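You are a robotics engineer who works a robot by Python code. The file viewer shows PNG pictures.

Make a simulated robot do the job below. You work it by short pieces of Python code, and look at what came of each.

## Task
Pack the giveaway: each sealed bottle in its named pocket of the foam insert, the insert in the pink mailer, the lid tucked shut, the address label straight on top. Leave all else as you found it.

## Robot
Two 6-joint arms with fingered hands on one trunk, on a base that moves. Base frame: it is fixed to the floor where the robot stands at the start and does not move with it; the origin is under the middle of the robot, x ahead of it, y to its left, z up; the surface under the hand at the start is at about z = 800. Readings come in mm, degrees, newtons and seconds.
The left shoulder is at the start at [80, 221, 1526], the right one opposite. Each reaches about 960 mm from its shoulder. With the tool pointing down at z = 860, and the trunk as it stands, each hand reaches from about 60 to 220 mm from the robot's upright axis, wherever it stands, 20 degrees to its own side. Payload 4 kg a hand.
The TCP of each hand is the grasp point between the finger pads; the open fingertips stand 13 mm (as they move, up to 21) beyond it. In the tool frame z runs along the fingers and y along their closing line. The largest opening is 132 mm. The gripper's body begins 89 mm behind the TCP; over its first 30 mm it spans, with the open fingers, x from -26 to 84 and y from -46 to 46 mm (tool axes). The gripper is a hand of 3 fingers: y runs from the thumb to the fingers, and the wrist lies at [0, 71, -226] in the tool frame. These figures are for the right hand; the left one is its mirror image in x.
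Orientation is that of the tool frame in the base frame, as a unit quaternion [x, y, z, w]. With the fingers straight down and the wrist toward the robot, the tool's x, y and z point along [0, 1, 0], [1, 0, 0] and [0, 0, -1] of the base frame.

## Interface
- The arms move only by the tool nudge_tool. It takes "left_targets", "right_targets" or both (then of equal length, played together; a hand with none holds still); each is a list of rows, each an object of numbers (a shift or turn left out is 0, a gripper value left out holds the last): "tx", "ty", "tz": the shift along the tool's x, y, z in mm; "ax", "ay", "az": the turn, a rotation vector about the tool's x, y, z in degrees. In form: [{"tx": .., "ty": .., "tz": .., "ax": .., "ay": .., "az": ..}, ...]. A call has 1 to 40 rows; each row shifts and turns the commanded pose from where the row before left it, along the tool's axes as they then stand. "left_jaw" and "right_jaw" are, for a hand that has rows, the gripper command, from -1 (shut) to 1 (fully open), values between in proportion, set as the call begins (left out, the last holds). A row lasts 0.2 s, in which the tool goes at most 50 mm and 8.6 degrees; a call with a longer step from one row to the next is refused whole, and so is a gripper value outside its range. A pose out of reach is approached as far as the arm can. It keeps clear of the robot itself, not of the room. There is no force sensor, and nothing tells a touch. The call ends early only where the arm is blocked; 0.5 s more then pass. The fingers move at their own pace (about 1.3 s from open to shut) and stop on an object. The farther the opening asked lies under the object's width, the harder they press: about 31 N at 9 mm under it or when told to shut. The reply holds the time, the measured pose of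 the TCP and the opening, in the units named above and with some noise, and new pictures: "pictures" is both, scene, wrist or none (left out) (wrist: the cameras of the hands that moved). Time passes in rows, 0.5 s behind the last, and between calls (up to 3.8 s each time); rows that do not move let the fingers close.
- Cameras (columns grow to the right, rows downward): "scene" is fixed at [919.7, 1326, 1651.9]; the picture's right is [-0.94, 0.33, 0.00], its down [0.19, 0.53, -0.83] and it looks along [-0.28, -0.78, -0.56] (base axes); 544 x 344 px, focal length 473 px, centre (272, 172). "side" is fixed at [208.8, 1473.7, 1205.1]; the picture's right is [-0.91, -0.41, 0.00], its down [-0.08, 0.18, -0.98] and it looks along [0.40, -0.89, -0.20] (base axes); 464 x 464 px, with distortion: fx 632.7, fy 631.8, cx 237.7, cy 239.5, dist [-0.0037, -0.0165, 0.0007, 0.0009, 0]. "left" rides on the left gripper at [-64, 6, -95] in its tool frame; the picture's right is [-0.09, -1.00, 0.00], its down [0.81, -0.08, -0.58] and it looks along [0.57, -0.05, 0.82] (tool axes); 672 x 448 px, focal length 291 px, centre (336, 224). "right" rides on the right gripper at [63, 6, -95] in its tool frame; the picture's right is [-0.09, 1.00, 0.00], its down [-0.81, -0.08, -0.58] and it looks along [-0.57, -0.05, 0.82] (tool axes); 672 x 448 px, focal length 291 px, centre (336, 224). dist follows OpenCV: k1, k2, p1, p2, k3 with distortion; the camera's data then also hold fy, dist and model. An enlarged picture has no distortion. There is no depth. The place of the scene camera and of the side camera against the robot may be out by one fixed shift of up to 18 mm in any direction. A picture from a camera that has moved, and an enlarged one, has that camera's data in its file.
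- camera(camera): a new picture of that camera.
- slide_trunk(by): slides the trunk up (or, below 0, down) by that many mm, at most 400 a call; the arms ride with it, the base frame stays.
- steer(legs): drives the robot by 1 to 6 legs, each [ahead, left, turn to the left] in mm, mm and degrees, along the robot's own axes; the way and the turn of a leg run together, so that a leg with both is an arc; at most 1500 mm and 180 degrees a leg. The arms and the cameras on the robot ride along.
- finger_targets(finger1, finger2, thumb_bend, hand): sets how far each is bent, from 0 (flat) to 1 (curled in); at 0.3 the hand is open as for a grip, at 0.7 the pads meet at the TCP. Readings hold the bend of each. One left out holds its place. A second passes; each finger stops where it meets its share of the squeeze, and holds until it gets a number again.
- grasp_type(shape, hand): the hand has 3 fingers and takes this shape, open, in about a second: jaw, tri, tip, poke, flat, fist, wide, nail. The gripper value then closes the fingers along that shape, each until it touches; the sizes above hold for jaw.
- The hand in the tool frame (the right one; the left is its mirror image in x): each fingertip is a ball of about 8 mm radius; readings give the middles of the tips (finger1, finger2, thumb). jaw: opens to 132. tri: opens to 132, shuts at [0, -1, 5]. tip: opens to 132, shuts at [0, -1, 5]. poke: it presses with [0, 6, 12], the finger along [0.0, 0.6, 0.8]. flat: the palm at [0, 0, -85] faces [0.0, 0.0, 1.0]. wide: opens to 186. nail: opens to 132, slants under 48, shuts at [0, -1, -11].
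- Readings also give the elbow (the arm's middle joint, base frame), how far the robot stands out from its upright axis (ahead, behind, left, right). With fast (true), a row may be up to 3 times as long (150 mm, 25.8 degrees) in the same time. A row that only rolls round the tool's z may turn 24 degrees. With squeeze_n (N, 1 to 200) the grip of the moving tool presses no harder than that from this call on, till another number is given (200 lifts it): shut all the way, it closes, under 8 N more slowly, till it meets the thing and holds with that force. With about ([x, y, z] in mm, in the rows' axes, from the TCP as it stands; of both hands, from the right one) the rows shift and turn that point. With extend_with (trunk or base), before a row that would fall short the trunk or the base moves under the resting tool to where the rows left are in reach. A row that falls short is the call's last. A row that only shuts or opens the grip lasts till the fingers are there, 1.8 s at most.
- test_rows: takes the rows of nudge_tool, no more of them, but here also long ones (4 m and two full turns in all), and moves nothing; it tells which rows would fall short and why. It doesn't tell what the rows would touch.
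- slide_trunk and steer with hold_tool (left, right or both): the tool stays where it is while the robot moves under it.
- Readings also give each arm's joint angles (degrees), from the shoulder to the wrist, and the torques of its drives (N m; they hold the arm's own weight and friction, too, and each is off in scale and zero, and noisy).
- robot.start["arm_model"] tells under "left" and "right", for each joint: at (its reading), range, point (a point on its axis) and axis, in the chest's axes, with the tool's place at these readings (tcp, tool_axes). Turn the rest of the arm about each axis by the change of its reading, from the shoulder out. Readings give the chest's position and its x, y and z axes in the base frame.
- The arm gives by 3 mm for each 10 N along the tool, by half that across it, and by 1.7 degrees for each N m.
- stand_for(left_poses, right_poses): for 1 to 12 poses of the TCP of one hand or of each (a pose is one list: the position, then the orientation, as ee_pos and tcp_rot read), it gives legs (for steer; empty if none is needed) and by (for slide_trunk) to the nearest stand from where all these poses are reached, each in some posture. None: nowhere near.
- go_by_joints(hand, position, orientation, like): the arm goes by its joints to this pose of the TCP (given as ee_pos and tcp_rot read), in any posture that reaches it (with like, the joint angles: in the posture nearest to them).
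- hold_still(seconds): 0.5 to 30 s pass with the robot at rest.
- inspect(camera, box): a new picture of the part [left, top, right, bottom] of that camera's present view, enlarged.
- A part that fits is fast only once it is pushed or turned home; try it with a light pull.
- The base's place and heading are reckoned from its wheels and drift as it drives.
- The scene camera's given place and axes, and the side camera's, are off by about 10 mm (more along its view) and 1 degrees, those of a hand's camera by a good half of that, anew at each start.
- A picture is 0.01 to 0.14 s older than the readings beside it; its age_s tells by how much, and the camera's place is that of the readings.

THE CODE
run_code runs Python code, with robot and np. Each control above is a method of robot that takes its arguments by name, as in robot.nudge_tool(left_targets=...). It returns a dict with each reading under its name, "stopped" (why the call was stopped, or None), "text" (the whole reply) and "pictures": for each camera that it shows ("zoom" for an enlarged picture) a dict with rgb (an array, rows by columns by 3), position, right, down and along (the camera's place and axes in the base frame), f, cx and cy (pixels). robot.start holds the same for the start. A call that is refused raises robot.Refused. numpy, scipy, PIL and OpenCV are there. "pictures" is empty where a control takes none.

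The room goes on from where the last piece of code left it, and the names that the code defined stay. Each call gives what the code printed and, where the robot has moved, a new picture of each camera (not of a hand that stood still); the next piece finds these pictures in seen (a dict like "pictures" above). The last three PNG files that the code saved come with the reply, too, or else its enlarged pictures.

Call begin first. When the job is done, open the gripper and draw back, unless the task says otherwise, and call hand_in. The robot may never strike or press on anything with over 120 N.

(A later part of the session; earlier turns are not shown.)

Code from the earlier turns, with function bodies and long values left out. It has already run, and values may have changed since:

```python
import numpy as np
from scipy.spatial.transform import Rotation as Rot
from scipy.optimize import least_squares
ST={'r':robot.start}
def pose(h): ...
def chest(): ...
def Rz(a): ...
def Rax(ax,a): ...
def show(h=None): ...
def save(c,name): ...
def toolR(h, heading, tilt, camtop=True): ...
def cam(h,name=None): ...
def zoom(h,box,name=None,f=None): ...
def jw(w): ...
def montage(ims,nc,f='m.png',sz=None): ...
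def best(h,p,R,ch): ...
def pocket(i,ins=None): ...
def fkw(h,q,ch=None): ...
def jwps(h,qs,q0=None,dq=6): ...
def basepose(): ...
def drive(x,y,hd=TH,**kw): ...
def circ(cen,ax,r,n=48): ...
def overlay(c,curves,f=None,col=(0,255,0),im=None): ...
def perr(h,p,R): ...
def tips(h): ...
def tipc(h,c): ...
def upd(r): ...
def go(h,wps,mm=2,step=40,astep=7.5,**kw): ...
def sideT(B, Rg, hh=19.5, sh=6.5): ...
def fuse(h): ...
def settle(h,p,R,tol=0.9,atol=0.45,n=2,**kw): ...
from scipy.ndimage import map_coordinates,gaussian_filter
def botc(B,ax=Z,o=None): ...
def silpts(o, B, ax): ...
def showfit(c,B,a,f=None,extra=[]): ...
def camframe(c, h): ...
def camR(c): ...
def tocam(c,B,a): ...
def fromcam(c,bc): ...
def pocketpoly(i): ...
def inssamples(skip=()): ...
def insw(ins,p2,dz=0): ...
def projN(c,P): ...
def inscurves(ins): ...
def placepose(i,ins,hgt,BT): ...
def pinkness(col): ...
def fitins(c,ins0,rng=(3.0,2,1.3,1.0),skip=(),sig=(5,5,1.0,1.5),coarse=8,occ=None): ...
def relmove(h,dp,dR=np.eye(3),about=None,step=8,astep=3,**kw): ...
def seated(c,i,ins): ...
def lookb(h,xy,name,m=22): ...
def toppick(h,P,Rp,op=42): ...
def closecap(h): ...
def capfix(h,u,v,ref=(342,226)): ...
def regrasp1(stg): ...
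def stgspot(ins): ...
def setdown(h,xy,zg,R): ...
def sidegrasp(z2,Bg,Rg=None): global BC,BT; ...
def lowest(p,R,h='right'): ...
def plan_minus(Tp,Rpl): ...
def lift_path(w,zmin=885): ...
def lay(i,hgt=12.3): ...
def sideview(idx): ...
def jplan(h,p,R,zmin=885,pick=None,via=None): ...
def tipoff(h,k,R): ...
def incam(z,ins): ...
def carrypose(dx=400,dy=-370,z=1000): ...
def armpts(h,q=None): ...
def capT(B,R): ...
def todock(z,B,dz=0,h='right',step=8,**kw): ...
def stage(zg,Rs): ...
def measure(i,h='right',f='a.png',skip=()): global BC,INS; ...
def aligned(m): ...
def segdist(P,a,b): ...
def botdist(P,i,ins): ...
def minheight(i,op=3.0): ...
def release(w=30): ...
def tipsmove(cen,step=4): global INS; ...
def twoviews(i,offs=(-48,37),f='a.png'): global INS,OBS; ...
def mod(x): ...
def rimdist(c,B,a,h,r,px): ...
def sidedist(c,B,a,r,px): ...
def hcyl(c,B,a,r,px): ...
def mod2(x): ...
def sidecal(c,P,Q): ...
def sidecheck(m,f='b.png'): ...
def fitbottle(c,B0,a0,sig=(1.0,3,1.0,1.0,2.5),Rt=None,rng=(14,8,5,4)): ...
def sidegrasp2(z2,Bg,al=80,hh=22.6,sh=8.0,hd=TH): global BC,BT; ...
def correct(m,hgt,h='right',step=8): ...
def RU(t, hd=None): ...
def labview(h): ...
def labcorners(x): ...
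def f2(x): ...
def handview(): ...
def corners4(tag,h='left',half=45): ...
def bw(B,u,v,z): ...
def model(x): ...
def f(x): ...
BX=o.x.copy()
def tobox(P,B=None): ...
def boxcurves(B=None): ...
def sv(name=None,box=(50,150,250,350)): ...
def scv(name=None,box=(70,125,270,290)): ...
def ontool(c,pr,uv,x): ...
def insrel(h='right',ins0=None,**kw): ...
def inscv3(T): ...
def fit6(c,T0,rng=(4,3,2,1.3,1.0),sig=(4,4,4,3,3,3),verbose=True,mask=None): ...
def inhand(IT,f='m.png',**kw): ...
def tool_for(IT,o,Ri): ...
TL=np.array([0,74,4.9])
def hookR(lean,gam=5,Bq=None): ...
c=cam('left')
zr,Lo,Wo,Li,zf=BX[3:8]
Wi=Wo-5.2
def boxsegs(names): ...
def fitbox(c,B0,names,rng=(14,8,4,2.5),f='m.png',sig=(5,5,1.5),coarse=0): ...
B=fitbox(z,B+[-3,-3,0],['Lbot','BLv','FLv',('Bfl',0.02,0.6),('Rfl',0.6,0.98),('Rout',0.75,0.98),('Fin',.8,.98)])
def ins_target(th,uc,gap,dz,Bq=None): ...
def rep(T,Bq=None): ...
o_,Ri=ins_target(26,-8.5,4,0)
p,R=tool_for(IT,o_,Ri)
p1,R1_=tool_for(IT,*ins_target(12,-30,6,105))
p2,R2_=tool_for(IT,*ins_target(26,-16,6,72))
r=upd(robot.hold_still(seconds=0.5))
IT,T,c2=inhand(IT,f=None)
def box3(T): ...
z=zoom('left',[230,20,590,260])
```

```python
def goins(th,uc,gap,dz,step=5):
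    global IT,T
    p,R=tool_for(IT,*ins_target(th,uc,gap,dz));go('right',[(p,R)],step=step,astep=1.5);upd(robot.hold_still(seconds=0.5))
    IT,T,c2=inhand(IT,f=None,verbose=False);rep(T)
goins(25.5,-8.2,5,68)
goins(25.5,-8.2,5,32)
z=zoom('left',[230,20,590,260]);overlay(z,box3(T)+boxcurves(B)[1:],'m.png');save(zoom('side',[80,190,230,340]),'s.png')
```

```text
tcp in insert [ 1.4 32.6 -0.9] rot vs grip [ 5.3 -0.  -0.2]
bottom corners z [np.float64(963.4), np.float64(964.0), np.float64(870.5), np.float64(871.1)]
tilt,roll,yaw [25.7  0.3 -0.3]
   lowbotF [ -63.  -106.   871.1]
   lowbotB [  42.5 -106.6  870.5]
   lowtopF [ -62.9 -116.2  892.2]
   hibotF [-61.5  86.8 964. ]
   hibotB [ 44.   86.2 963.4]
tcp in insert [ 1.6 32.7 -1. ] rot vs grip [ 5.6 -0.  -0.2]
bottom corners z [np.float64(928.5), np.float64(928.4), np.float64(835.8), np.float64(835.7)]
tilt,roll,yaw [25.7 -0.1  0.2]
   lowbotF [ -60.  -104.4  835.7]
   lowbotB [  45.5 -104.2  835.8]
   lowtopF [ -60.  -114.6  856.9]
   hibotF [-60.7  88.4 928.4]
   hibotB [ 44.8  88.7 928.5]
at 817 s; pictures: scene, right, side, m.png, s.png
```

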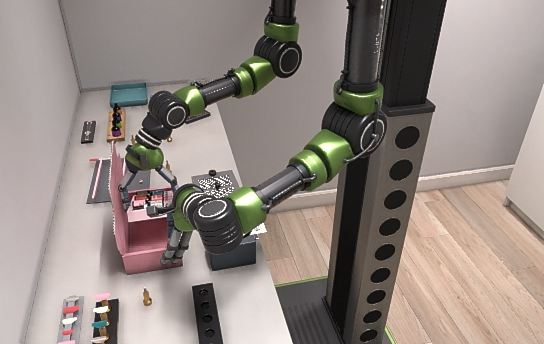

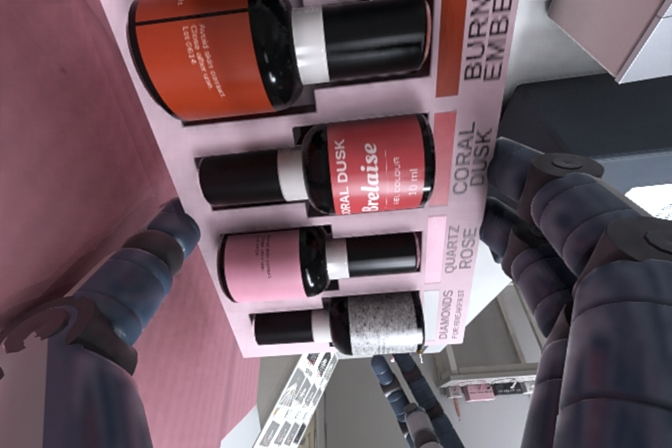

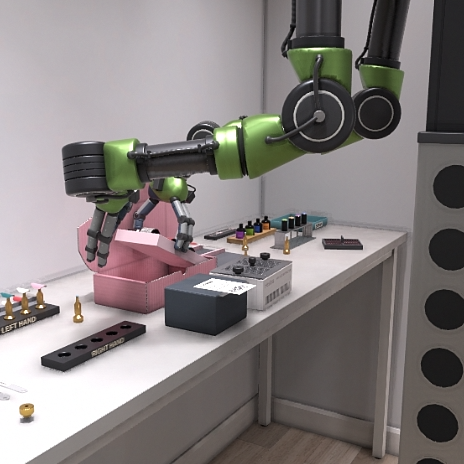

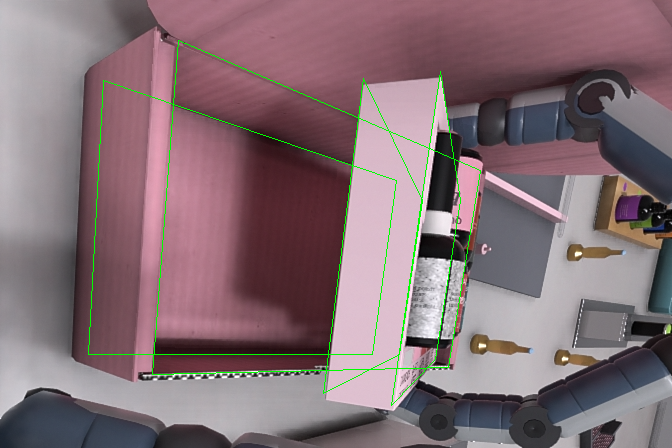

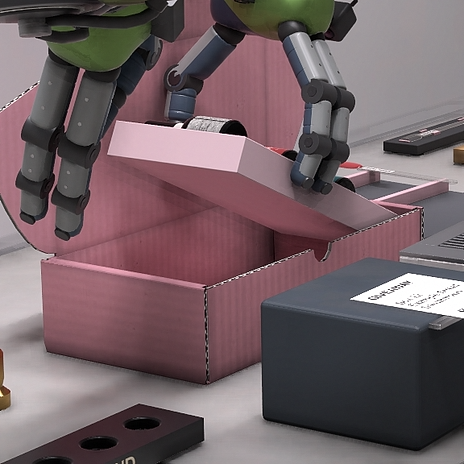

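```python
goins(25.7,-8.5,3.5,4,step=4)
goins(25.7,-8.5,1.5,-1.0,step=1.5)
print([tobox(t,B).round(1) for t in tips('right')],ST['r']['right_fingertips'])
z=zoom('left',[230,20,590,260]);overlay(z,box3(T)+boxcurves(B)[1:],'m.png');save(zoom('side',[80,190,230,340]),'s.png')
```

```text
tcp in insert [ 1.5 32.8 -1. ] rot vs grip [ 5.7 -0.1 -0.2]
bottom corners z [np.float64(898.5), np.float64(898.5), np.float64(805.3), np.float64(805.2)]
tilt,roll,yaw [25.8 -0.   0.1]
   lowbotF [ -62.3 -106.7  805.2]
   lowbotB [  43.2 -106.6  805.3]
   lowtopF [ -62.3 -116.9  826.4]
   hibotF [-62.6  85.9 898.5]
   hibotB [ 42.9  86.1 898.5]
tcp in insert [ 1.4 32.6 -1.1] rot vs grip [ 5.2 -0.2 -0.1]
bottom corners z [np.float64(895.0), np.float64(894.7), np.float64(804.2), np.float64(803.9)]
tilt,roll,yaw [25.1 -0.2 -0.2]
   lowbotF [ -59.5 -111.   803.9]
   lowbotB [  46.  -111.3  804.2]
   lowtopF [ -59.6 -121.   825.2]
   hibotF [-59.2  82.8 894.7]
   hibotB [ 46.3  82.4 895. ]
[array([-65. ,  -1.5, 875. ]), array([-66. ,  20.4, 883.1]), array([ 52.1,   9.1, 878.7])] [[11.7, 58.9, 4.5], [-11.7, 60.0, 4.4], [0.1, -58.1, 4.5]]
at 821 s; pictures: scene, right, side, m.png, s.png
```

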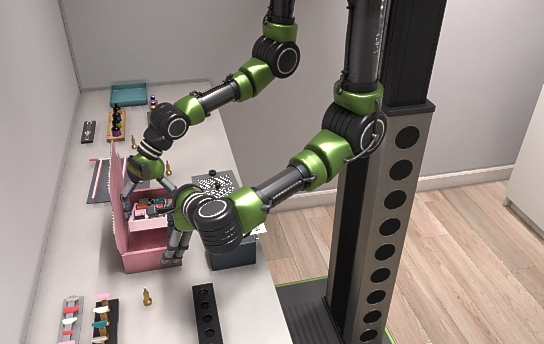

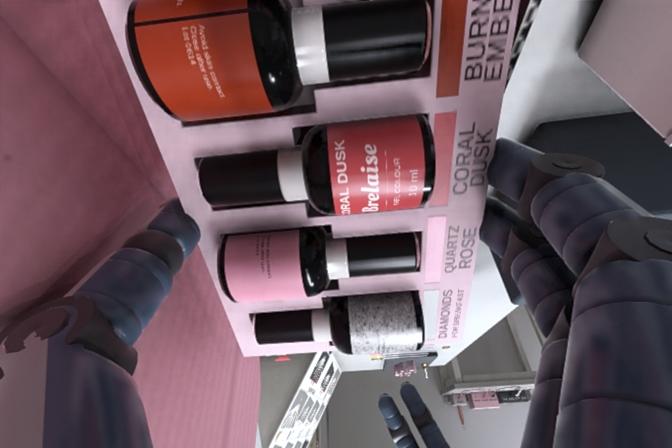

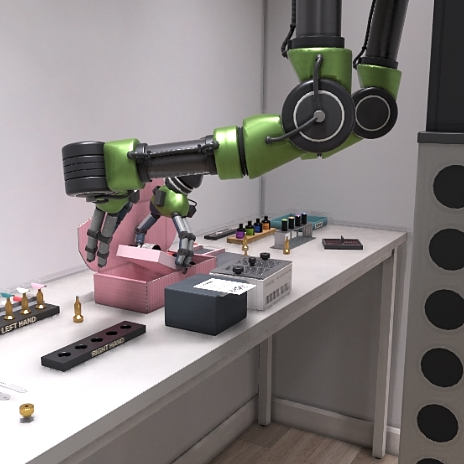

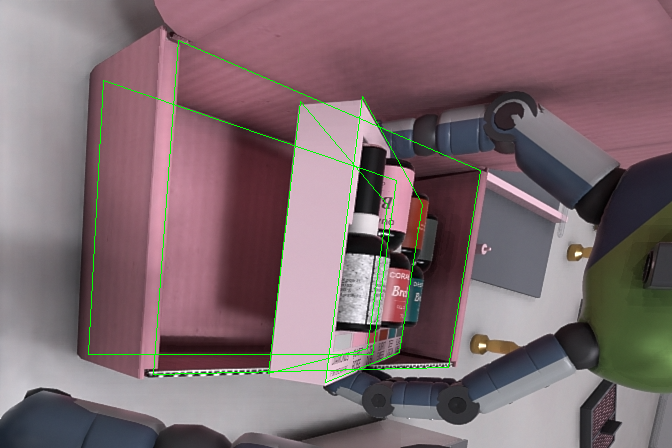

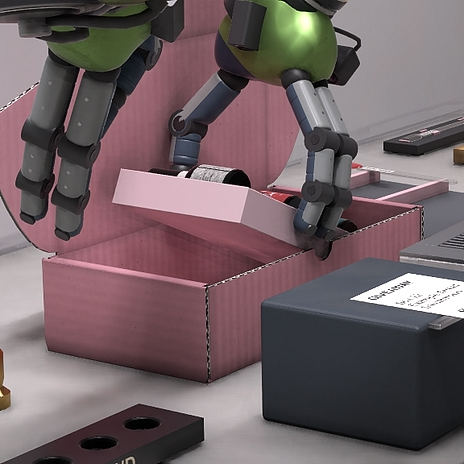

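```python
z=zoom('left',[230,20,530,220]);B=fitbox(z,B+[0,-2,0],['Lbot','BLv','FLv',('Bfl',0.35,0.75),'Rout',('Fin',.8,.98)],f=None);rep(T)
def hookpose(Ev,Ez,lean,e=5,u=-25,gam=5,push=0):
    R=hookR(lean,gam);a=np.radians(15);d=np.array([0,np.sin(a),np.cos(a)]);n=np.array([0,np.cos(a),-np.sin(a)])
    Et=TL-e*d-8*n
    return bw(B,u,Ev-push,Ez)-R@Et,R
E=tobox(T[0]+T[1]@[-20,107,-23.5],B);print(E)
p,R=hookpose(E[1]+45,E[2]+12,60,u=-28);p2,R2_=hookpose(E[1]+9,E[2]-3,60)
print(best('left',p2,R2_,chest())[:2],[tobox(p2+R2_@np.array(t),B).round(1) for t in [(-12,74,5),(12,74,5),(0,27,-26),(0,-24,-42),(-84,6,-100),(0,71,-226)]])
go('left',[(p,R)],step=20,astep=5);go('left',[(p2,R2_)],step=6);upd(robot.hold_still(seconds=0.5))
c=cam('left');overlay(c,box3(T)+tipc('left',c),'m.png');save(zoom('side',[80,190,230,340]),'s.png')
print([tobox(t,B).round(1) for t in tips('left')])
```

```text
box [889.26, 333.63, -6.4] n 111 med px 0.55
tilt,roll,yaw [25.1 -0.2 -0.1]
   lowbotF [ -60.7 -108.4  803.9]
   lowbotB [  44.8 -108.7  804.2]
   lowtopF [ -60.8 -118.4  825.2]
   hibotF [-60.5  85.4 894.7]
   hibotB [ 45.   85.1 895. ]
[-27.7  85.3 894.8]
[(13, [12, 11, 0, 50, 95, -102, 59]), (13, [12, 11, 0, 50, -85, 102, -120])] [array([-12.8,  97.2, 883. ]), array([-36.7,  95.4, 882. ]), array([-27.5,  99.6, 938.7]), array([-28.8,  87.9, 990.8]), array([ 49.8, 159.2, 997.4]), array([ -44.9,  294.1, 1000.2])]
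[array([-12.5,  95.8, 882.9]), array([-37.3,  94.7, 882.4]), array([-26.7,  99.1, 938.4])]
at 826 s; pictures: scene, left, side, m.png, s.png
```

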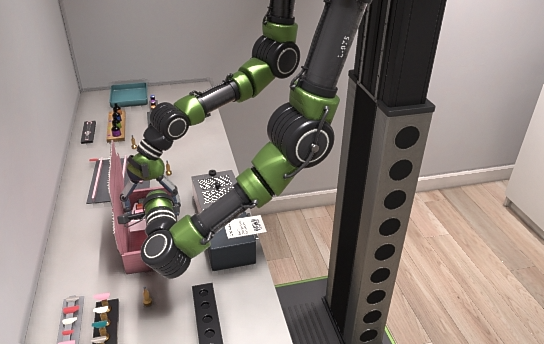

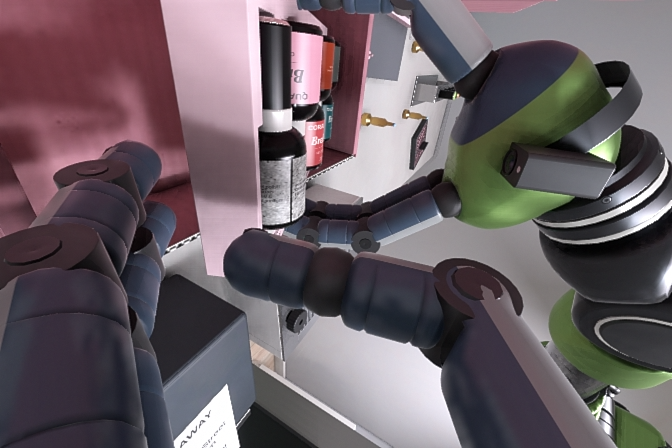

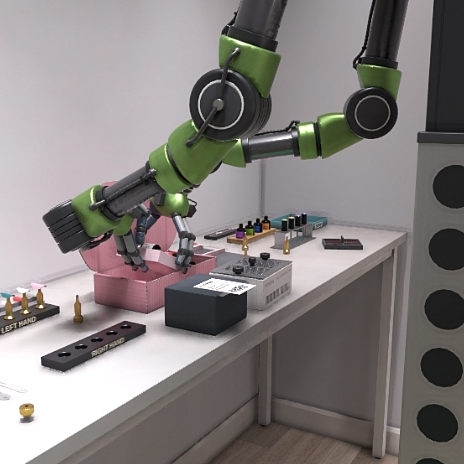

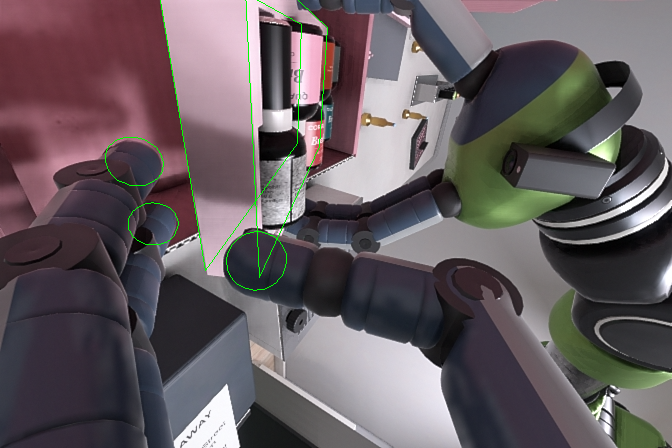

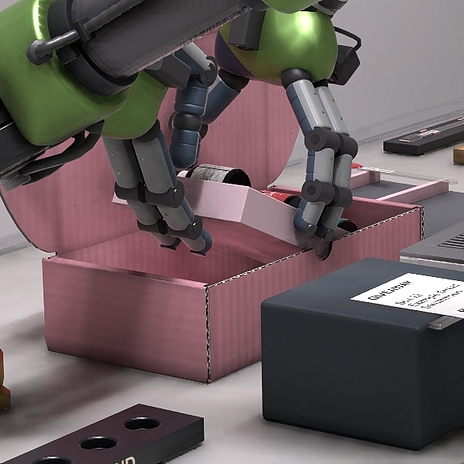

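```python
p,R=hookpose(E[1]+1.5,E[2]-1.5,60,e=6);go('left',[(p,R)],step=2.5)
p,R=hookpose(E[1]-0.3,E[2]+0.5,60,e=6);go('left',[(p,R)],step=1);upd(robot.hold_still(seconds=0.5))
print([tobox(t,B).round(1) for t in tips('left')],ST['r']['left_fingertips'])
z=zoom('left',[40,100,280,260]);im1=overlay(z,box3(T)+tipc('left',z));IT,T,c2=inhand(IT,f=None,verbose=False);rep(T)
montage([im1,zoom('side',[110,235,170,295])],2,'m.png')
```

```text
[array([-11.6,  87.7, 884.8]), array([-36.4,  86.3, 884.1]), array([-26.4,  90.4, 940.2])] [[-12.4, 74.1, 5.2], [12.4, 74.0, 4.5], [-0.5, 27.6, -26.2]]
tcp in insert [ 1.2 32.5 -0.9] rot vs grip [ 5.3 -0.2 -0.1]
bottom corners z [np.float64(895.3), np.float64(895.1), np.float64(804.1), np.float64(803.8)]
tilt,roll,yaw [25.2 -0.1 -0.2]
   lowbotF [ -60.7 -108.2  803.8]
   lowbotB [  44.8 -108.6  804.1]
   lowtopF [ -60.8 -118.3  825.1]
   hibotF [-60.3  85.3 895.1]
   hibotB [ 45.2  85.  895.3]
at 828 s; pictures: scene, left, side, m.png
```

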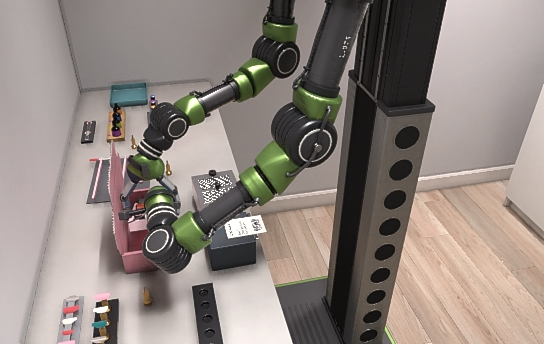

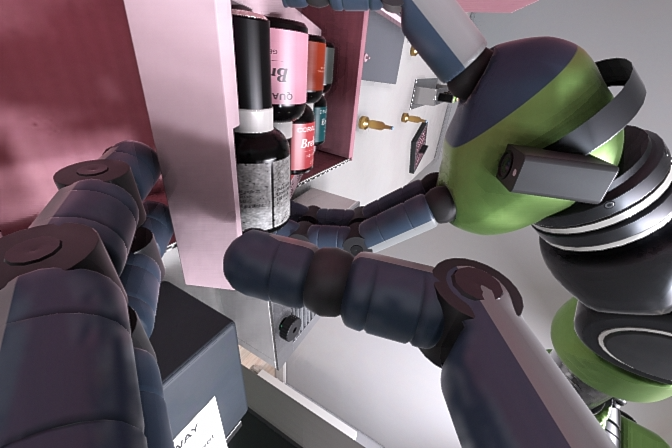

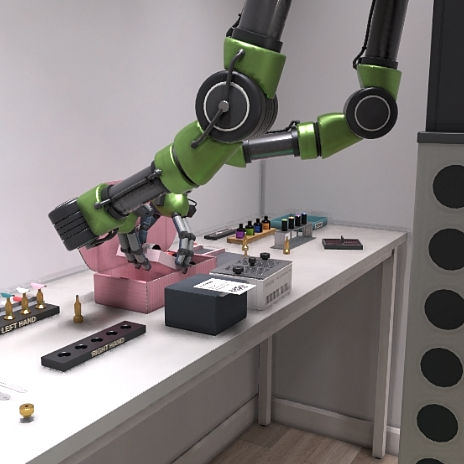

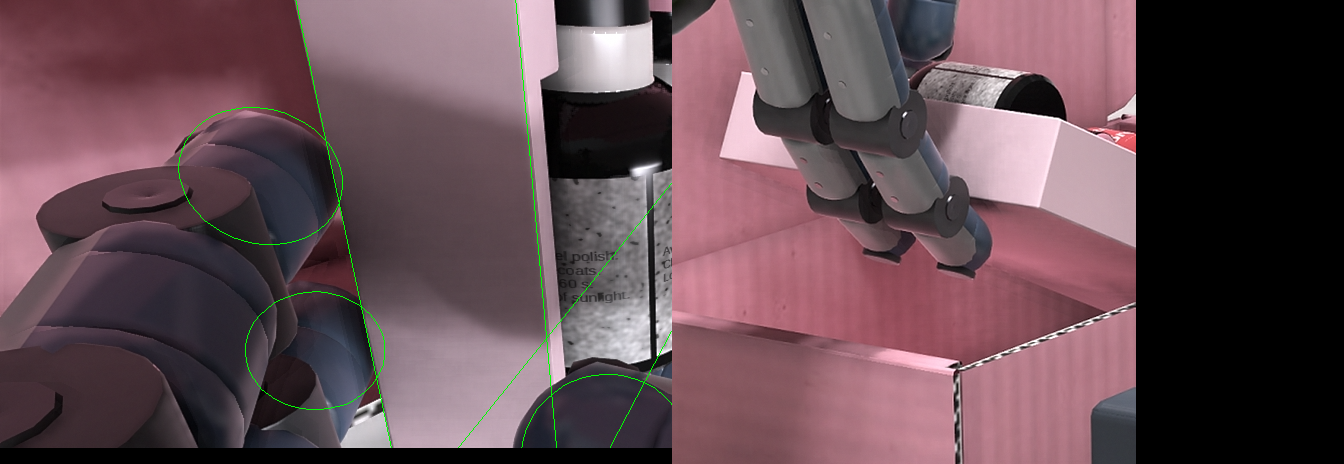

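```python
relmove('left',np.array([0,0,1.0])-Rz(B[2])[:,1]*0.3,step=1)
r=upd(robot.finger_targets(finger1=0.33,finger2=0.33,hand='right'));print(r['right_fingertips'],r['right_bend'])
r=upd(robot.finger_targets(thumb_bend=0.37,hand='right'));print(r['right_fingertips'],r['right_bend'],r['left_fingertips'])
IT,T,c2=inhand(IT,f=None);rep(T)
z=zoom('left',[40,100,280,260]);im1=overlay(z,box3(T)+tipc('left',z))
montage([im1,zoom('side',[110,215,220,325])],2,'m.png')
```

```text
[[11.8, 68.3, 5.1], [-11.9, 69.3, 4.9], [0.1, -58.1, 4.5]] [0.33, 0.33, 0.4]
[[11.8, 68.3, 5.1], [-11.9, 69.3, 4.9], [0.3, -62.3, 4.0]] [0.33, 0.33, 0.39] [[-12.4, 74.1, 5.2], [11.8, 74.4, 5.8], [-0.5, 27.6, -26.2]]
fit6 d [-1.8 -1.7 -0.6 -0.6  0.3  0.5] n 106 med 0.1
tcp in insert [ 3.3 34.3  0. ] rot vs grip [4.8 0.1 0.4]
bottom corners z [np.float64(892.9), np.float64(892.6), np.float64(804.4), np.float64(804.0)]
tilt,roll,yaw [24.4 -0.2  0.5]
   lowbotF [ -59.4 -110.5  804. ]
   lowbotB [  46.1 -109.6  804.4]
   lowtopF [ -59.4 -120.2  825.4]
   hibotF [-61.5  84.3 892.6]
   hibotB [ 44.   85.3 892.9]
at 831 s; pictures: scene, right, side, m.png
```

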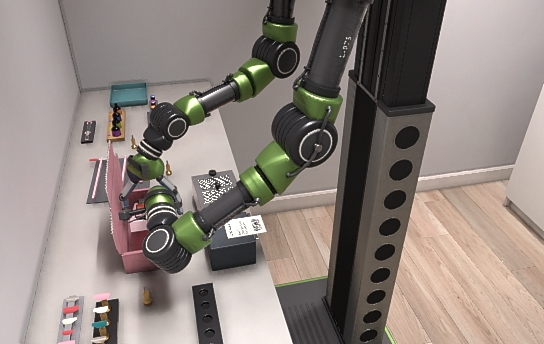

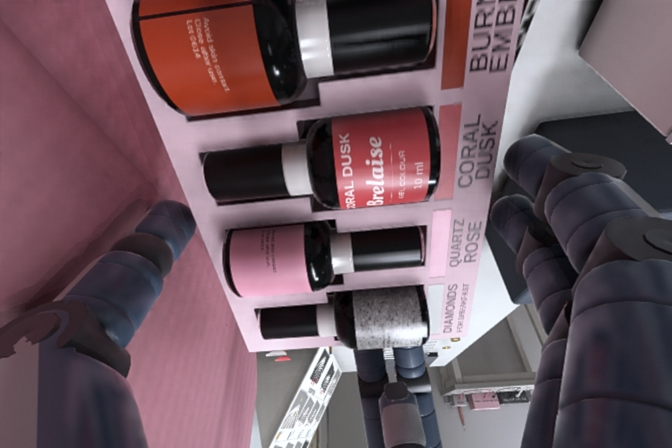

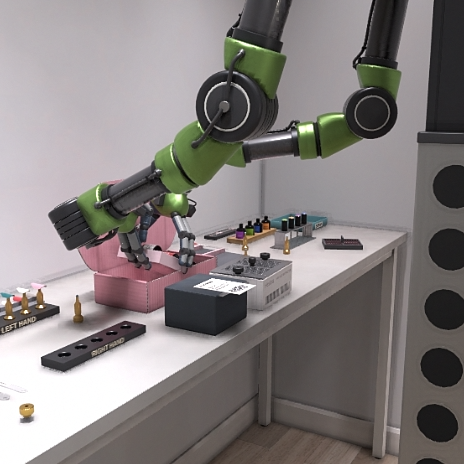

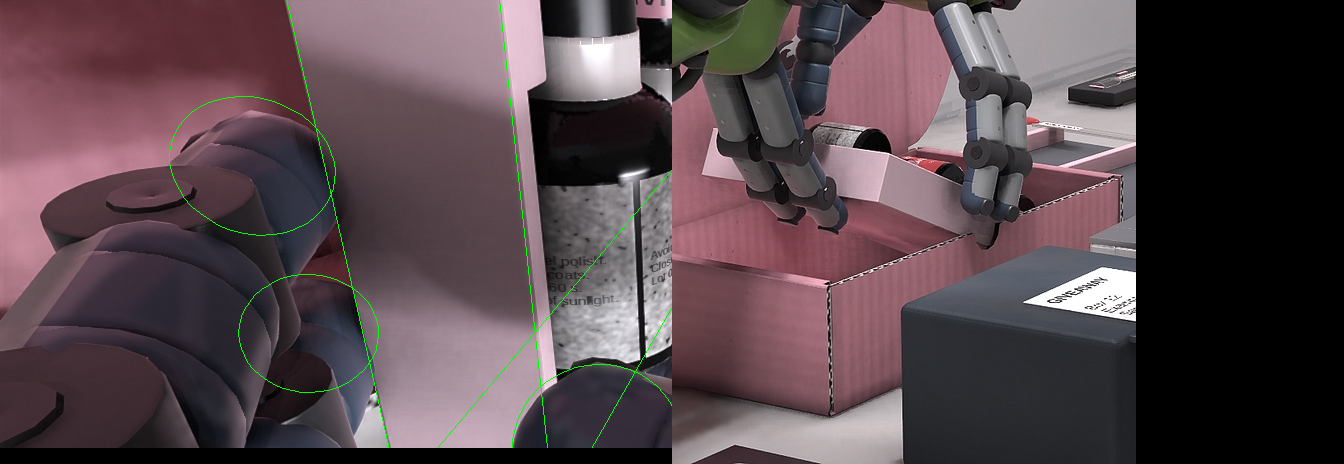

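```python
p,R=pose('right');Ub=Rz(B[2])[:,0];Vb=Rz(B[2])[:,1]
go('right',[(p-R[:,2]*14-Ub*0.5,R)],step=2.5)
go('right',[(p-R[:,2]*30-Ub*2,R),(p-R[:,2]*55-Ub*12,R)],step=8)
Rb=toolR('right',B[2]-90+11,-8)
go('right',[(bw(B,-20,-100,945),Rb)],step=20,astep=5,jaw=jw(40))
upd(robot.hold_still(seconds=0.5));c=cam('right');save(c,'z.png')
T=fit6(c,T);rep(T);overlay(c,box3(T)+boxcurves(B),'m.png')
```

```text
right hand would fall short: row 5 (row 5: joint 6 at its end (1 is at the shoulder); short by 11.0 mm and 2.0 degrees; the last pose is in reach with the trunk moved by -200.0 mm; with extend_with the robot looks for a place from which the rows are in reach)
right fingertips at the last pose, as now bent (base frame): [[790.0, 219.0, 937.0], [788.0, 243.0, 941.0], [921.0, 241.0, 940.0]]
  wp [858.2 236.5 945. ] q [ -13.8   -5.3    0.    98.9    4.8  -53.4 -172. ] err 11.9 margin 0.0
Traceback (most recent call last):
  File "code160", line 6, in <module>
    go('right',[(bw(B,-20,-100,945),Rb)],step=20,astep=5,jaw=jw(40))
    ~~^^^^^^^^^^^^^^^^^^^^^^^^^^^^^^^^^^^^^^^^^^^^^^^^^^^^^^^^^^^^^^
  File "code36", line 7, in go
    print(t);chk(h,wps);raise RuntimeError('path check failed')
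                        ^^^^^^^^^^^^^^^^^^^^^^^^^^^^^^^^^^^^^^^
RuntimeError: path check failed
at 835 s; pictures: scene, right, side
```

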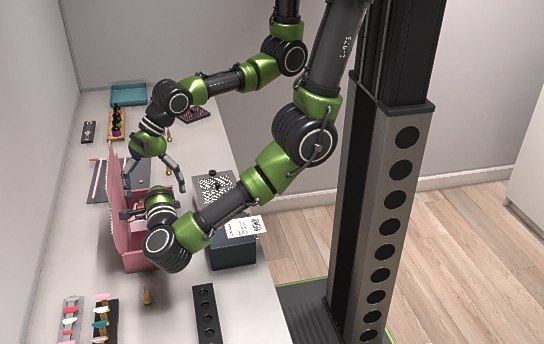

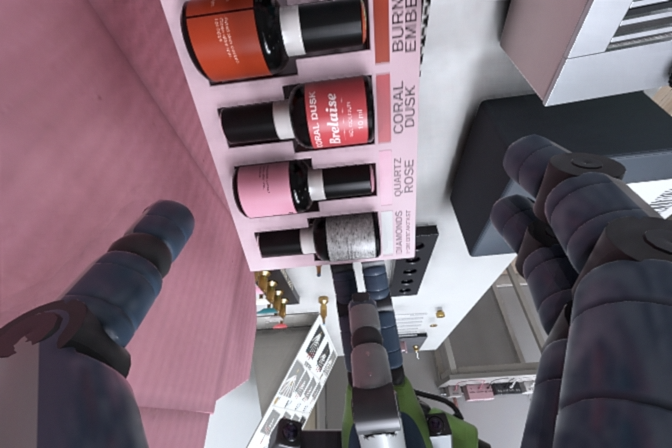

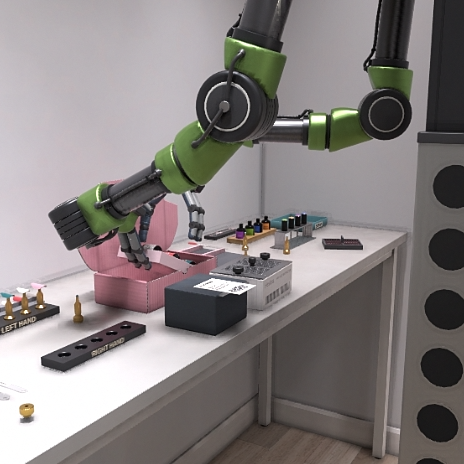

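```python
show('right')
for hd in (-90,-105,-120,-150,-180):
  for tl in (0,-10):
    R=toolR('right',B[2]+hd,tl);print(hd,tl,best('right',bw(B,-20,-165,852),R,chest())[:1],best('right',bw(B,-20,-165,930),R,chest())[:1])
```

```text
right [870.2 328.3 938.3] z [0.037, 0.334, -0.942] y [-0.994, 0.11, 0.0] w 117.8 q [-23.4, -3.6, 0.0, 94.4, -2.0, -46.9, -148.0]
-90 0 [(10, [-11, -5, 0, 83, -11, -39, -162])] [(6, [-11, -7, 0, 98, -9, -53, -166])]
-90 -10 [] []
-105 0 [(34, [-14, -4, 0, 82, -26, -45, -138])] [(27, [-14, -6, 0, 98, -22, -57, -145])]
-105 -10 [(26, [-8, -6, 0, 84, -12, -38, -146])] [(22, [-8, -9, 0, 99, -10, -51, -150])]
-120 0 [(54, [-16, -2, 0, 80, -35, -54, -118])] [(45, [-16, -4, 0, 96, -31, -65, -127])]
-120 -10 [(52, [-11, -6, 0, 84, -28, -44, -120])] [(45, [-11, -8, 0, 99, -23, -56, -127])]
-150 0 [(42, [-19, 3, 0, 74, -41, -73, -90])] [(31, [-19, 1, 0, 90, -39, -84, -99])]
-150 -10 [(50, [-17, -3, 0, 80, -42, -65, -84])] [(40, [-17, -5, 0, 96, -38, -75, -94])]
-180 0 [(24, [-18, 10, 0, 66, -38, -91, -67])] [(13, [-18, 6, 0, 84, 141, 102, 105])]
-180 -10 [(29, [-20, 4, 0, 73, -41, -86, -59])] [(19, [-20, 1, 0, 90, 139, 96, 112])]
at 835 s; pictures: none, as the robot has not moved
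```

```python
Rb=toolR('right',B[2]-180,0)
go('right',[(bw(B,-45,-60,950),toolR('right',B[2]-100,-15))],step=20,astep=5)
for k in range(2):r=upd(robot.finger_targets(finger1=0.36,finger2=0.36,thumb_bend=1.0,hand='right'))
print(r['right_fingertips'])
go('right',[(bw(B,-35,-190,925),toolR('right',B[2]-140,-5)),(bw(B,-20,-215,900),Rb)],step=20,astep=6)
upd(robot.hold_still(seconds=0.5));c=cam('right');overlay(c,boxcurves(B)+tipc('right',c),'m.png');print([tobox(t,B).round(1) for t in tips('right')])
```

```text
[[11.4, 63.2, 5.1], [-12.6, 64.4, 5.2], [-0.8, 26.9, -26.2]]
[array([ -30.8, -151.5,  892.4]), array([  -6.8, -150.4,  892.3]), array([ -18.7, -187.7,  923.9])]
at 842 s; pictures: scene, right, side, m.png
```

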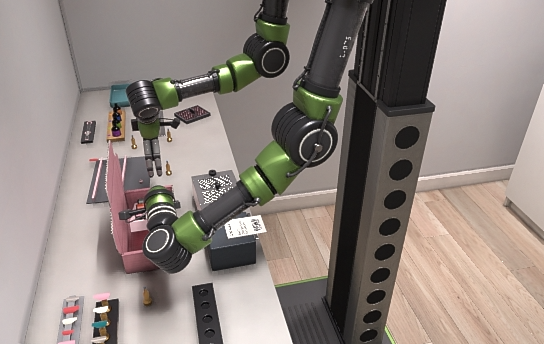

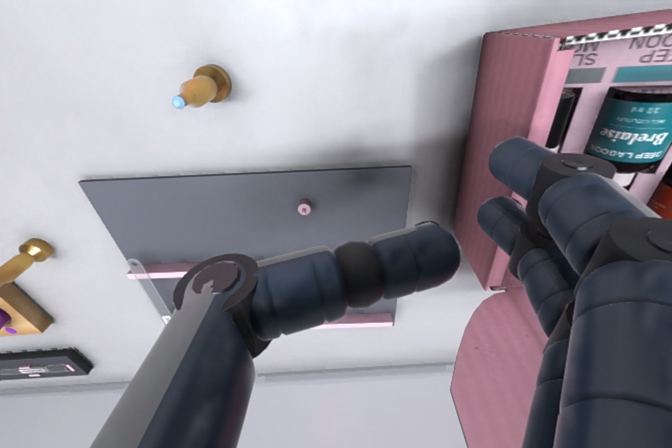

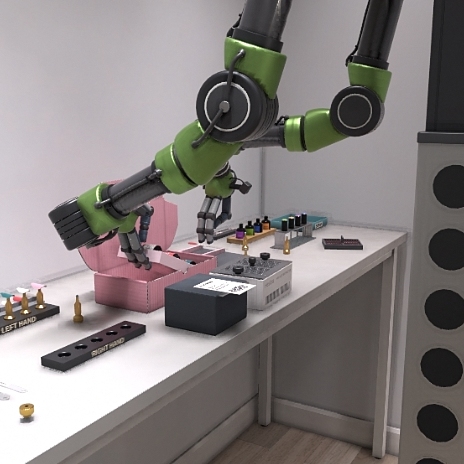

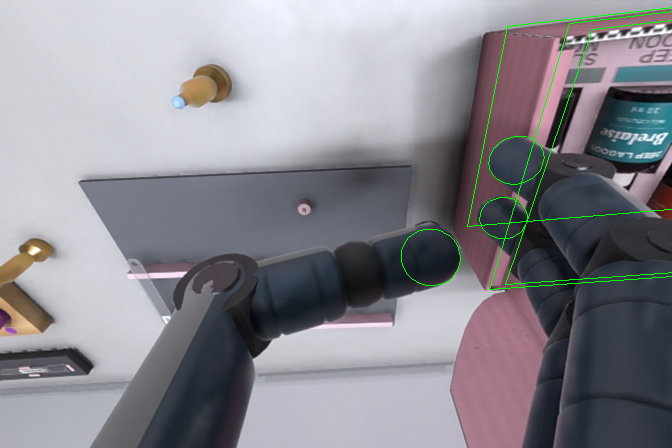

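```python
z=zoom('right',[330,0,672,228]);B=fitbox(z,B+[3,-3,0],[('Rbot',0.02,0.7),'FRv',('Fbot',0.02,0.25),('Rin',0.02,0.35)],f=None)
im1=overlay(z,boxcurves(B)+[[bw(B,*a_),bw(B,*b_)] for a_,b_ in boxsegs(['Rbot','FRv','Fbot'])])
c=cam('left');T=fit6(c,T);rep(T);im2=overlay(c,box3(T)+boxcurves(B))
montage([im1,im2],2,'m.png')
```

```text
box [892.12, 331.68, -5.84] n 71 med px 0.31
fit6 d [-1.9  0.  -0.2  0.3  0.6  0.1] n 78 med 0.12
tilt,roll,yaw [24.7  0.3  0.3]
   lowbotF [ -65.6 -108.1  803.9]
   lowbotB [  39.9 -107.7  803.3]
   lowtopF [ -65.4 -118.   825.2]
   hibotF [-66.   86.3 893.3]
   hibotB [ 39.5  86.7 892.8]
at 842 s; pictures: m.png
```

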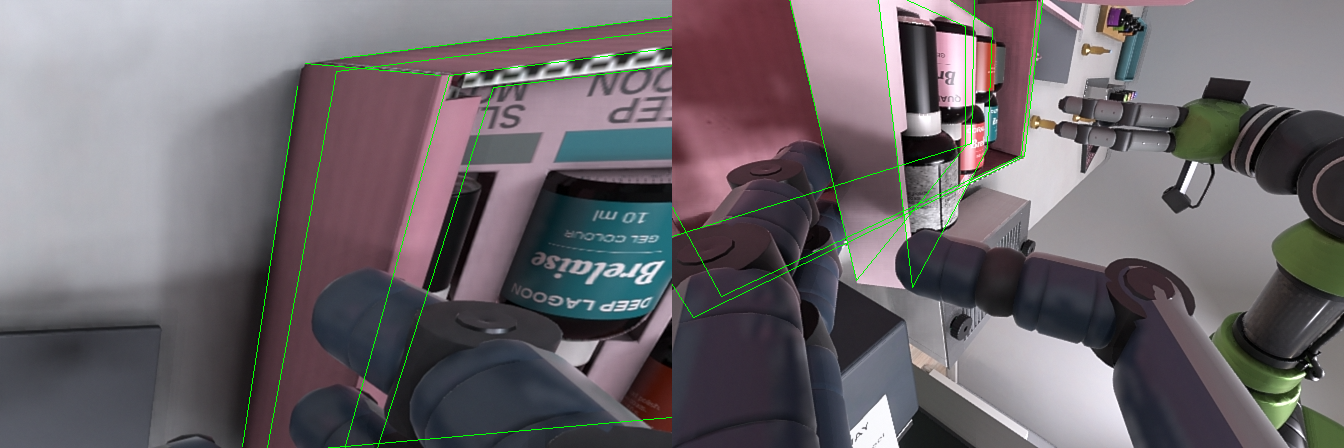

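```python
Rb=toolR('right',B[2]-180,0);tR=np.array([0,64.2,5.1])
go('right',[(bw(B,-22,-146,850)-Rb@tR,Rb)],step=12);pb=bw(B,-22,-139.0,847)-Rb@tR
go('right',[(pb,Rb)],step=2);settle('right',pb,Rb);print([tobox(t,B).round(1) for t in tips('right')])
c=cam('right');im1=overlay(c,boxcurves(B)+tipc('right',c))
# finger outline in tool y,z and largest lean that clears the left wall
FC=[(np.array([74,4.9]),8.0),(np.array([67,-22.]),9.5),(np.array([55.7,-52.]),11.0),(np.array([35,-95.]),11)]
def clear(Ev,Ez,lean,e):
    p,R=hookpose(Ev,Ez,lean,e=e,gam=0);m=99
    pts=[(FC[i][0]+(FC[i+1][0]-FC[i][0])*t,(FC[i][1] if t==0 else [8.3,9,10][i])) for i in range(3) for t in np.arange(0,1,.05)]+[(np.array([74+10.5,3.]),0.5)]
    for yz,r_ in pts:
        q=tobox(p+R@[0,yz[0],yz[1]],B);dv=Li/2-q[1];dz=q[2]-zr
        if dv<0 and -dv>9:dv=-dv-9
        elif dv<0:dv=0
        m=min(m,(np.hypot(dv,dz) if dz>0 else dv)-r_)
    return m,tobox(p+R@TL,B)
def Eof(th):t=np.radians(th);return -Li/2+23.5*np.sin(t)+214*np.cos(t),zf+214*np.sin(t)
for th in (24.6,21,18,16,14,12,10,8,6,5,4,3.5,3):
    Ev,Ez=Eof(th);ls=[l for l in np.arange(10,61,1.) if clear(Ev,Ez,l,4)[0]>1.0]
    print(th,round(Ev,1),round(Ez,1),(min(ls),max(ls)) if ls else None,clear(Ev,Ez,max(ls),4)[1].round(1) if ls else '')
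montage([im1],1,'m.png')
```

```text
settled 0.9 0.19
[array([ -34.1, -137.8,  846.6]), array([  -9.7, -137.9,  847.4]), array([ -21.4, -175.5,  878.7])]
24.6 84.7 892.4 (np.float64(10.0), np.float64(60.0)) [-25.   87.5 883.9]
21 88.5 880.0 (np.float64(10.0), np.float64(60.0)) [-25.   91.3 871.5]
18 91.1 869.4 (np.float64(10.0), np.float64(60.0)) [-25.   93.9 860.9]
16 92.5 862.3 (np.float64(10.0), np.float64(59.0)) [-25.   95.5 853.8]
14 93.6 855.1 (np.float64(10.0), np.float64(44.0)) [-25.   98.7 847.7]
12 94.5 847.8 (np.float64(10.0), np.float64(33.0)) [-25.  100.9 841.5]
10 95.1 840.5 (np.float64(10.0), np.float64(29.0)) [-25.  101.9 834.6]
8 95.5 833.1 (np.float64(10.0), np.float64(27.0)) [-25.  102.5 827.5]
6 95.6 825.7 (np.float64(10.0), np.float64(25.0)) [-25.  102.8 820.3]
5 95.5 821.9 (np.float64(10.0), np.float64(25.0)) [-25.  102.7 816.6]
4 95.4 818.2 (np.float64(10.0), np.float64(25.0)) [-25.  102.6 812.9]
3.5 95.3 816.4 (np.float64(10.0), np.float64(24.0)) [-25.  102.6 811.2]
3 95.2 814.5 (np.float64(10.0), np.float64(23.0)) [-25.  102.6 809.4]
at 846 s; pictures: scene, right, side, m.png
```

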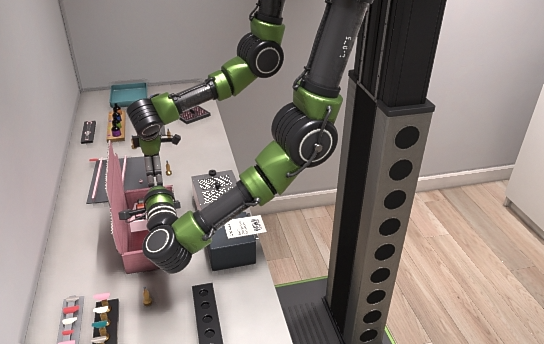

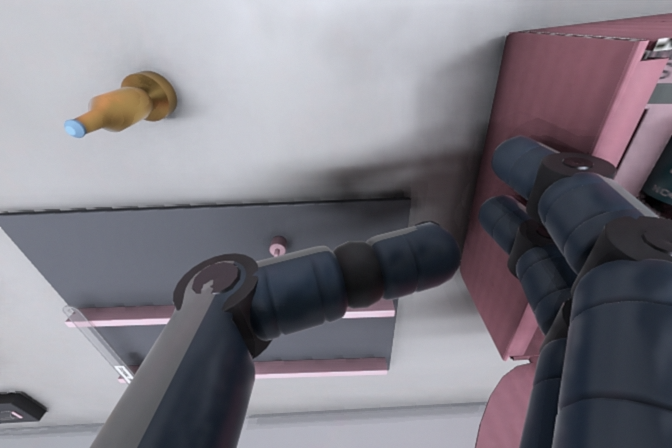

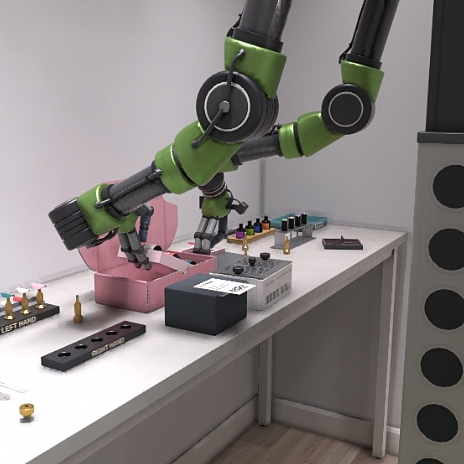

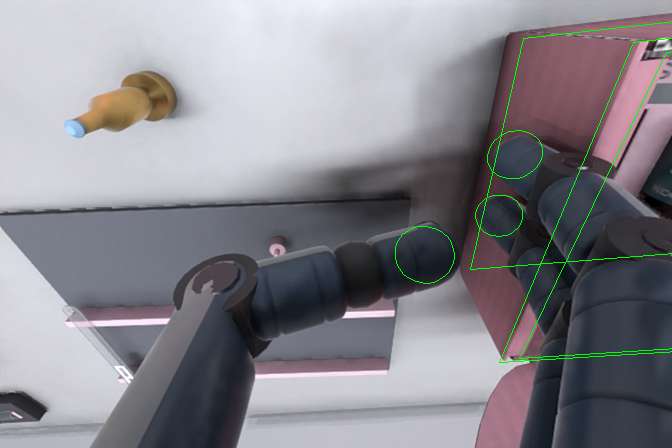

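```python
def hookcheck():
    global T
    upd(robot.hold_still(seconds=0.5));c=cam('left');T=fit6(c,T,rng=(5,4,3,2,1.3));rep(T);p,R=camframe(c,'left')
    Et=R.T@(T[0]+T[1]@[-12,107,-23.5]-p);a=np.radians(15);d=Et[1:]-TL[1:]
    print('edge along finger',round(-(d@[np.sin(a),np.cos(a)]),1),'off axis',round(-(d@[np.cos(a),-np.sin(a)]),1),'tips',[tobox(p+R@np.array(t),B).round(1) for t in ST['r']['left_fingertips']],ST['r']['left_fingertips'])
    overlay(c,box3(T)+tipc('left',c),'m.png');return c
def lower(seq,e=3.5,uu=-24):
    global T
    wps=[hookpose(*Eof(th),lean,e=e,u=uu,push=pu) for th,lean,pu in seq]
    go('left',wps,step=3,astep=2)
    o_,Ri=ins_target(seq[-1][0],tobox(T[0],B)[0],0.5,0);T=(o_,Ri);return hookcheck()
c=hookcheck()
c=lower([(23,59,-1),(21,57,-0.5),(18,52,0),(16,46,0.5)])
save(zoom('side',[80,200,220,340]),'s.png')
```

```text
fit6 d [-0.  -1.8  0.  -0.5  0.1 -0.2] n 76 med 0.16
tilt,roll,yaw [24.3  0.5  0.1]
   lowbotF [ -66.  -110.2  804. ]
   lowbotB [  39.5 -109.9  803.1]
   lowtopF [ -65.8 -119.8  825.4]
   hibotF [-65.7  84.9 891.9]
   hibotB [ 39.8  85.2 891.1]
edge along finger 0.6 off axis 7.6 tips [array([-15.7,  90.4, 886. ]), array([-39.8,  88.4, 884.3]), array([-30.4,  93.3, 941.3])] [[-12.4, 74.1, 5.2], [11.8, 74.4, 5.8], [-0.5, 27.6, -26.2]]
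fit6 d [ 2.   1.3  0.9  0.2  0.3 -0.1] n 114 med 0.16
tilt,roll,yaw [16.2  0.4 -0.1]
   lowbotF [ -64.1 -111.5  804.6]
   lowbotB [  41.4 -111.6  803.9]
   lowtopF [ -64.  -118.1  827.2]
   hibotF [-63.5  94.  864.2]
   hibotB [ 42.   93.9 863.5]
edge along finger 6.0 off axis 6.6 tips [array([-11.6,  97.1, 855.8]), array([-36.3,  95.9, 853.4]), array([-26. ,  86.6, 910.3])] [[-12.4, 74.1, 5.2], [12.4, 75.0, 5.6], [-0.5, 27.6, -26.2]]
at 851 s; pictures: scene, left, side, m.png, s.png
```

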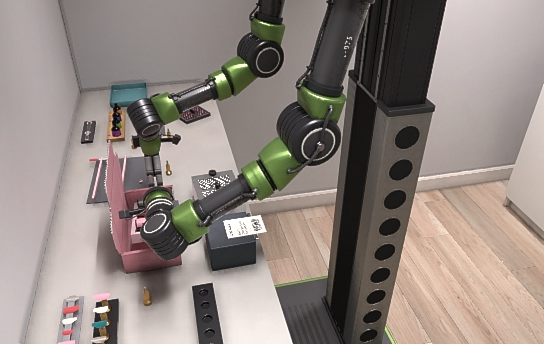

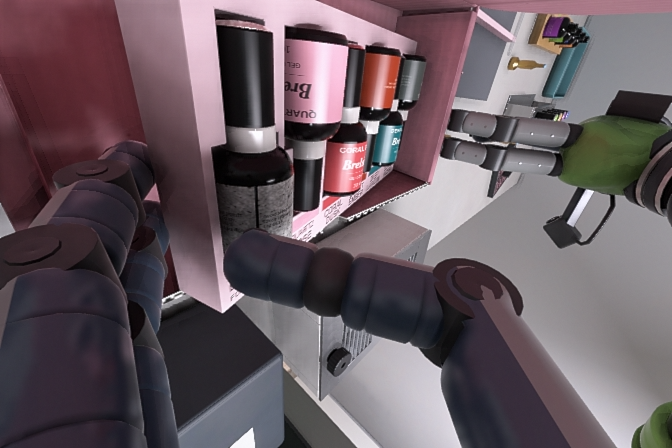

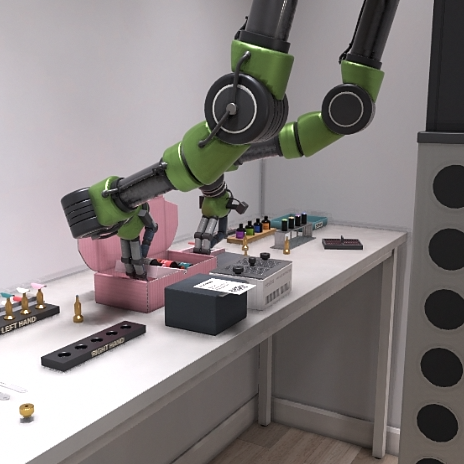

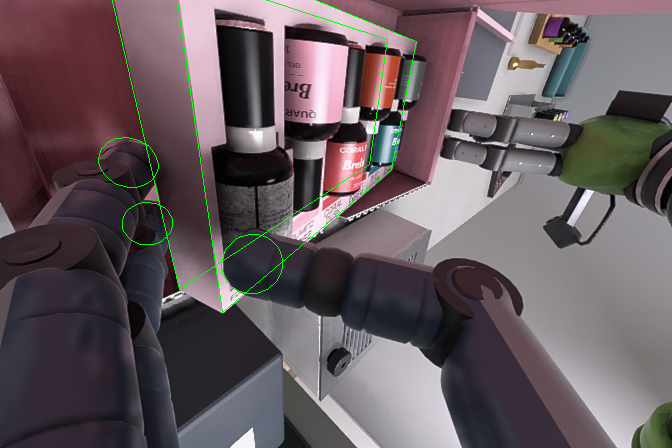

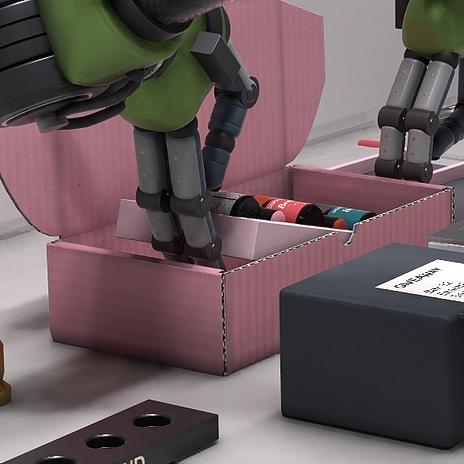

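```python
c=lower([(15,42,0.8),(14,38,1.0),(13,34,1.2),(12,31,1.3),(10,27,1.5)],e=4.5)
save(zoom('side',[80,200,220,340]),'s.png');print(ST['r']['right_fingertips'])
```

```text
fit6 d [ 0.5 -1.6 -0.6 -0.8  0.2 -0.4] n 143 med 0.14
tilt,roll,yaw [ 9.2  0.2 -0.3]
   lowbotF [ -64.  -116.8  804.1]
   lowbotB [  41.5 -117.5  803.7]
   lowtopF [ -63.9 -120.6  827.3]
   hibotF [-62.6  94.4 838.3]
   hibotB [ 42.9  93.8 837.8]
edge along finger 2.2 off axis 6.5 tips [array([-11.6, 102. , 835.5]), array([-35.5, 102.1, 833.1]), array([-26. ,  73.5, 884.4])] [[-11.7, 75.3, 4.2], [12.3, 76.5, 4.2], [-0.1, 27.8, -27.7]]
[[11.5, 64.7, 4.0], [-12.2, 65.8, 4.8], [-0.8, 26.9, -26.2]]
at 855 s; pictures: scene, left, side, m.png, s.png
```

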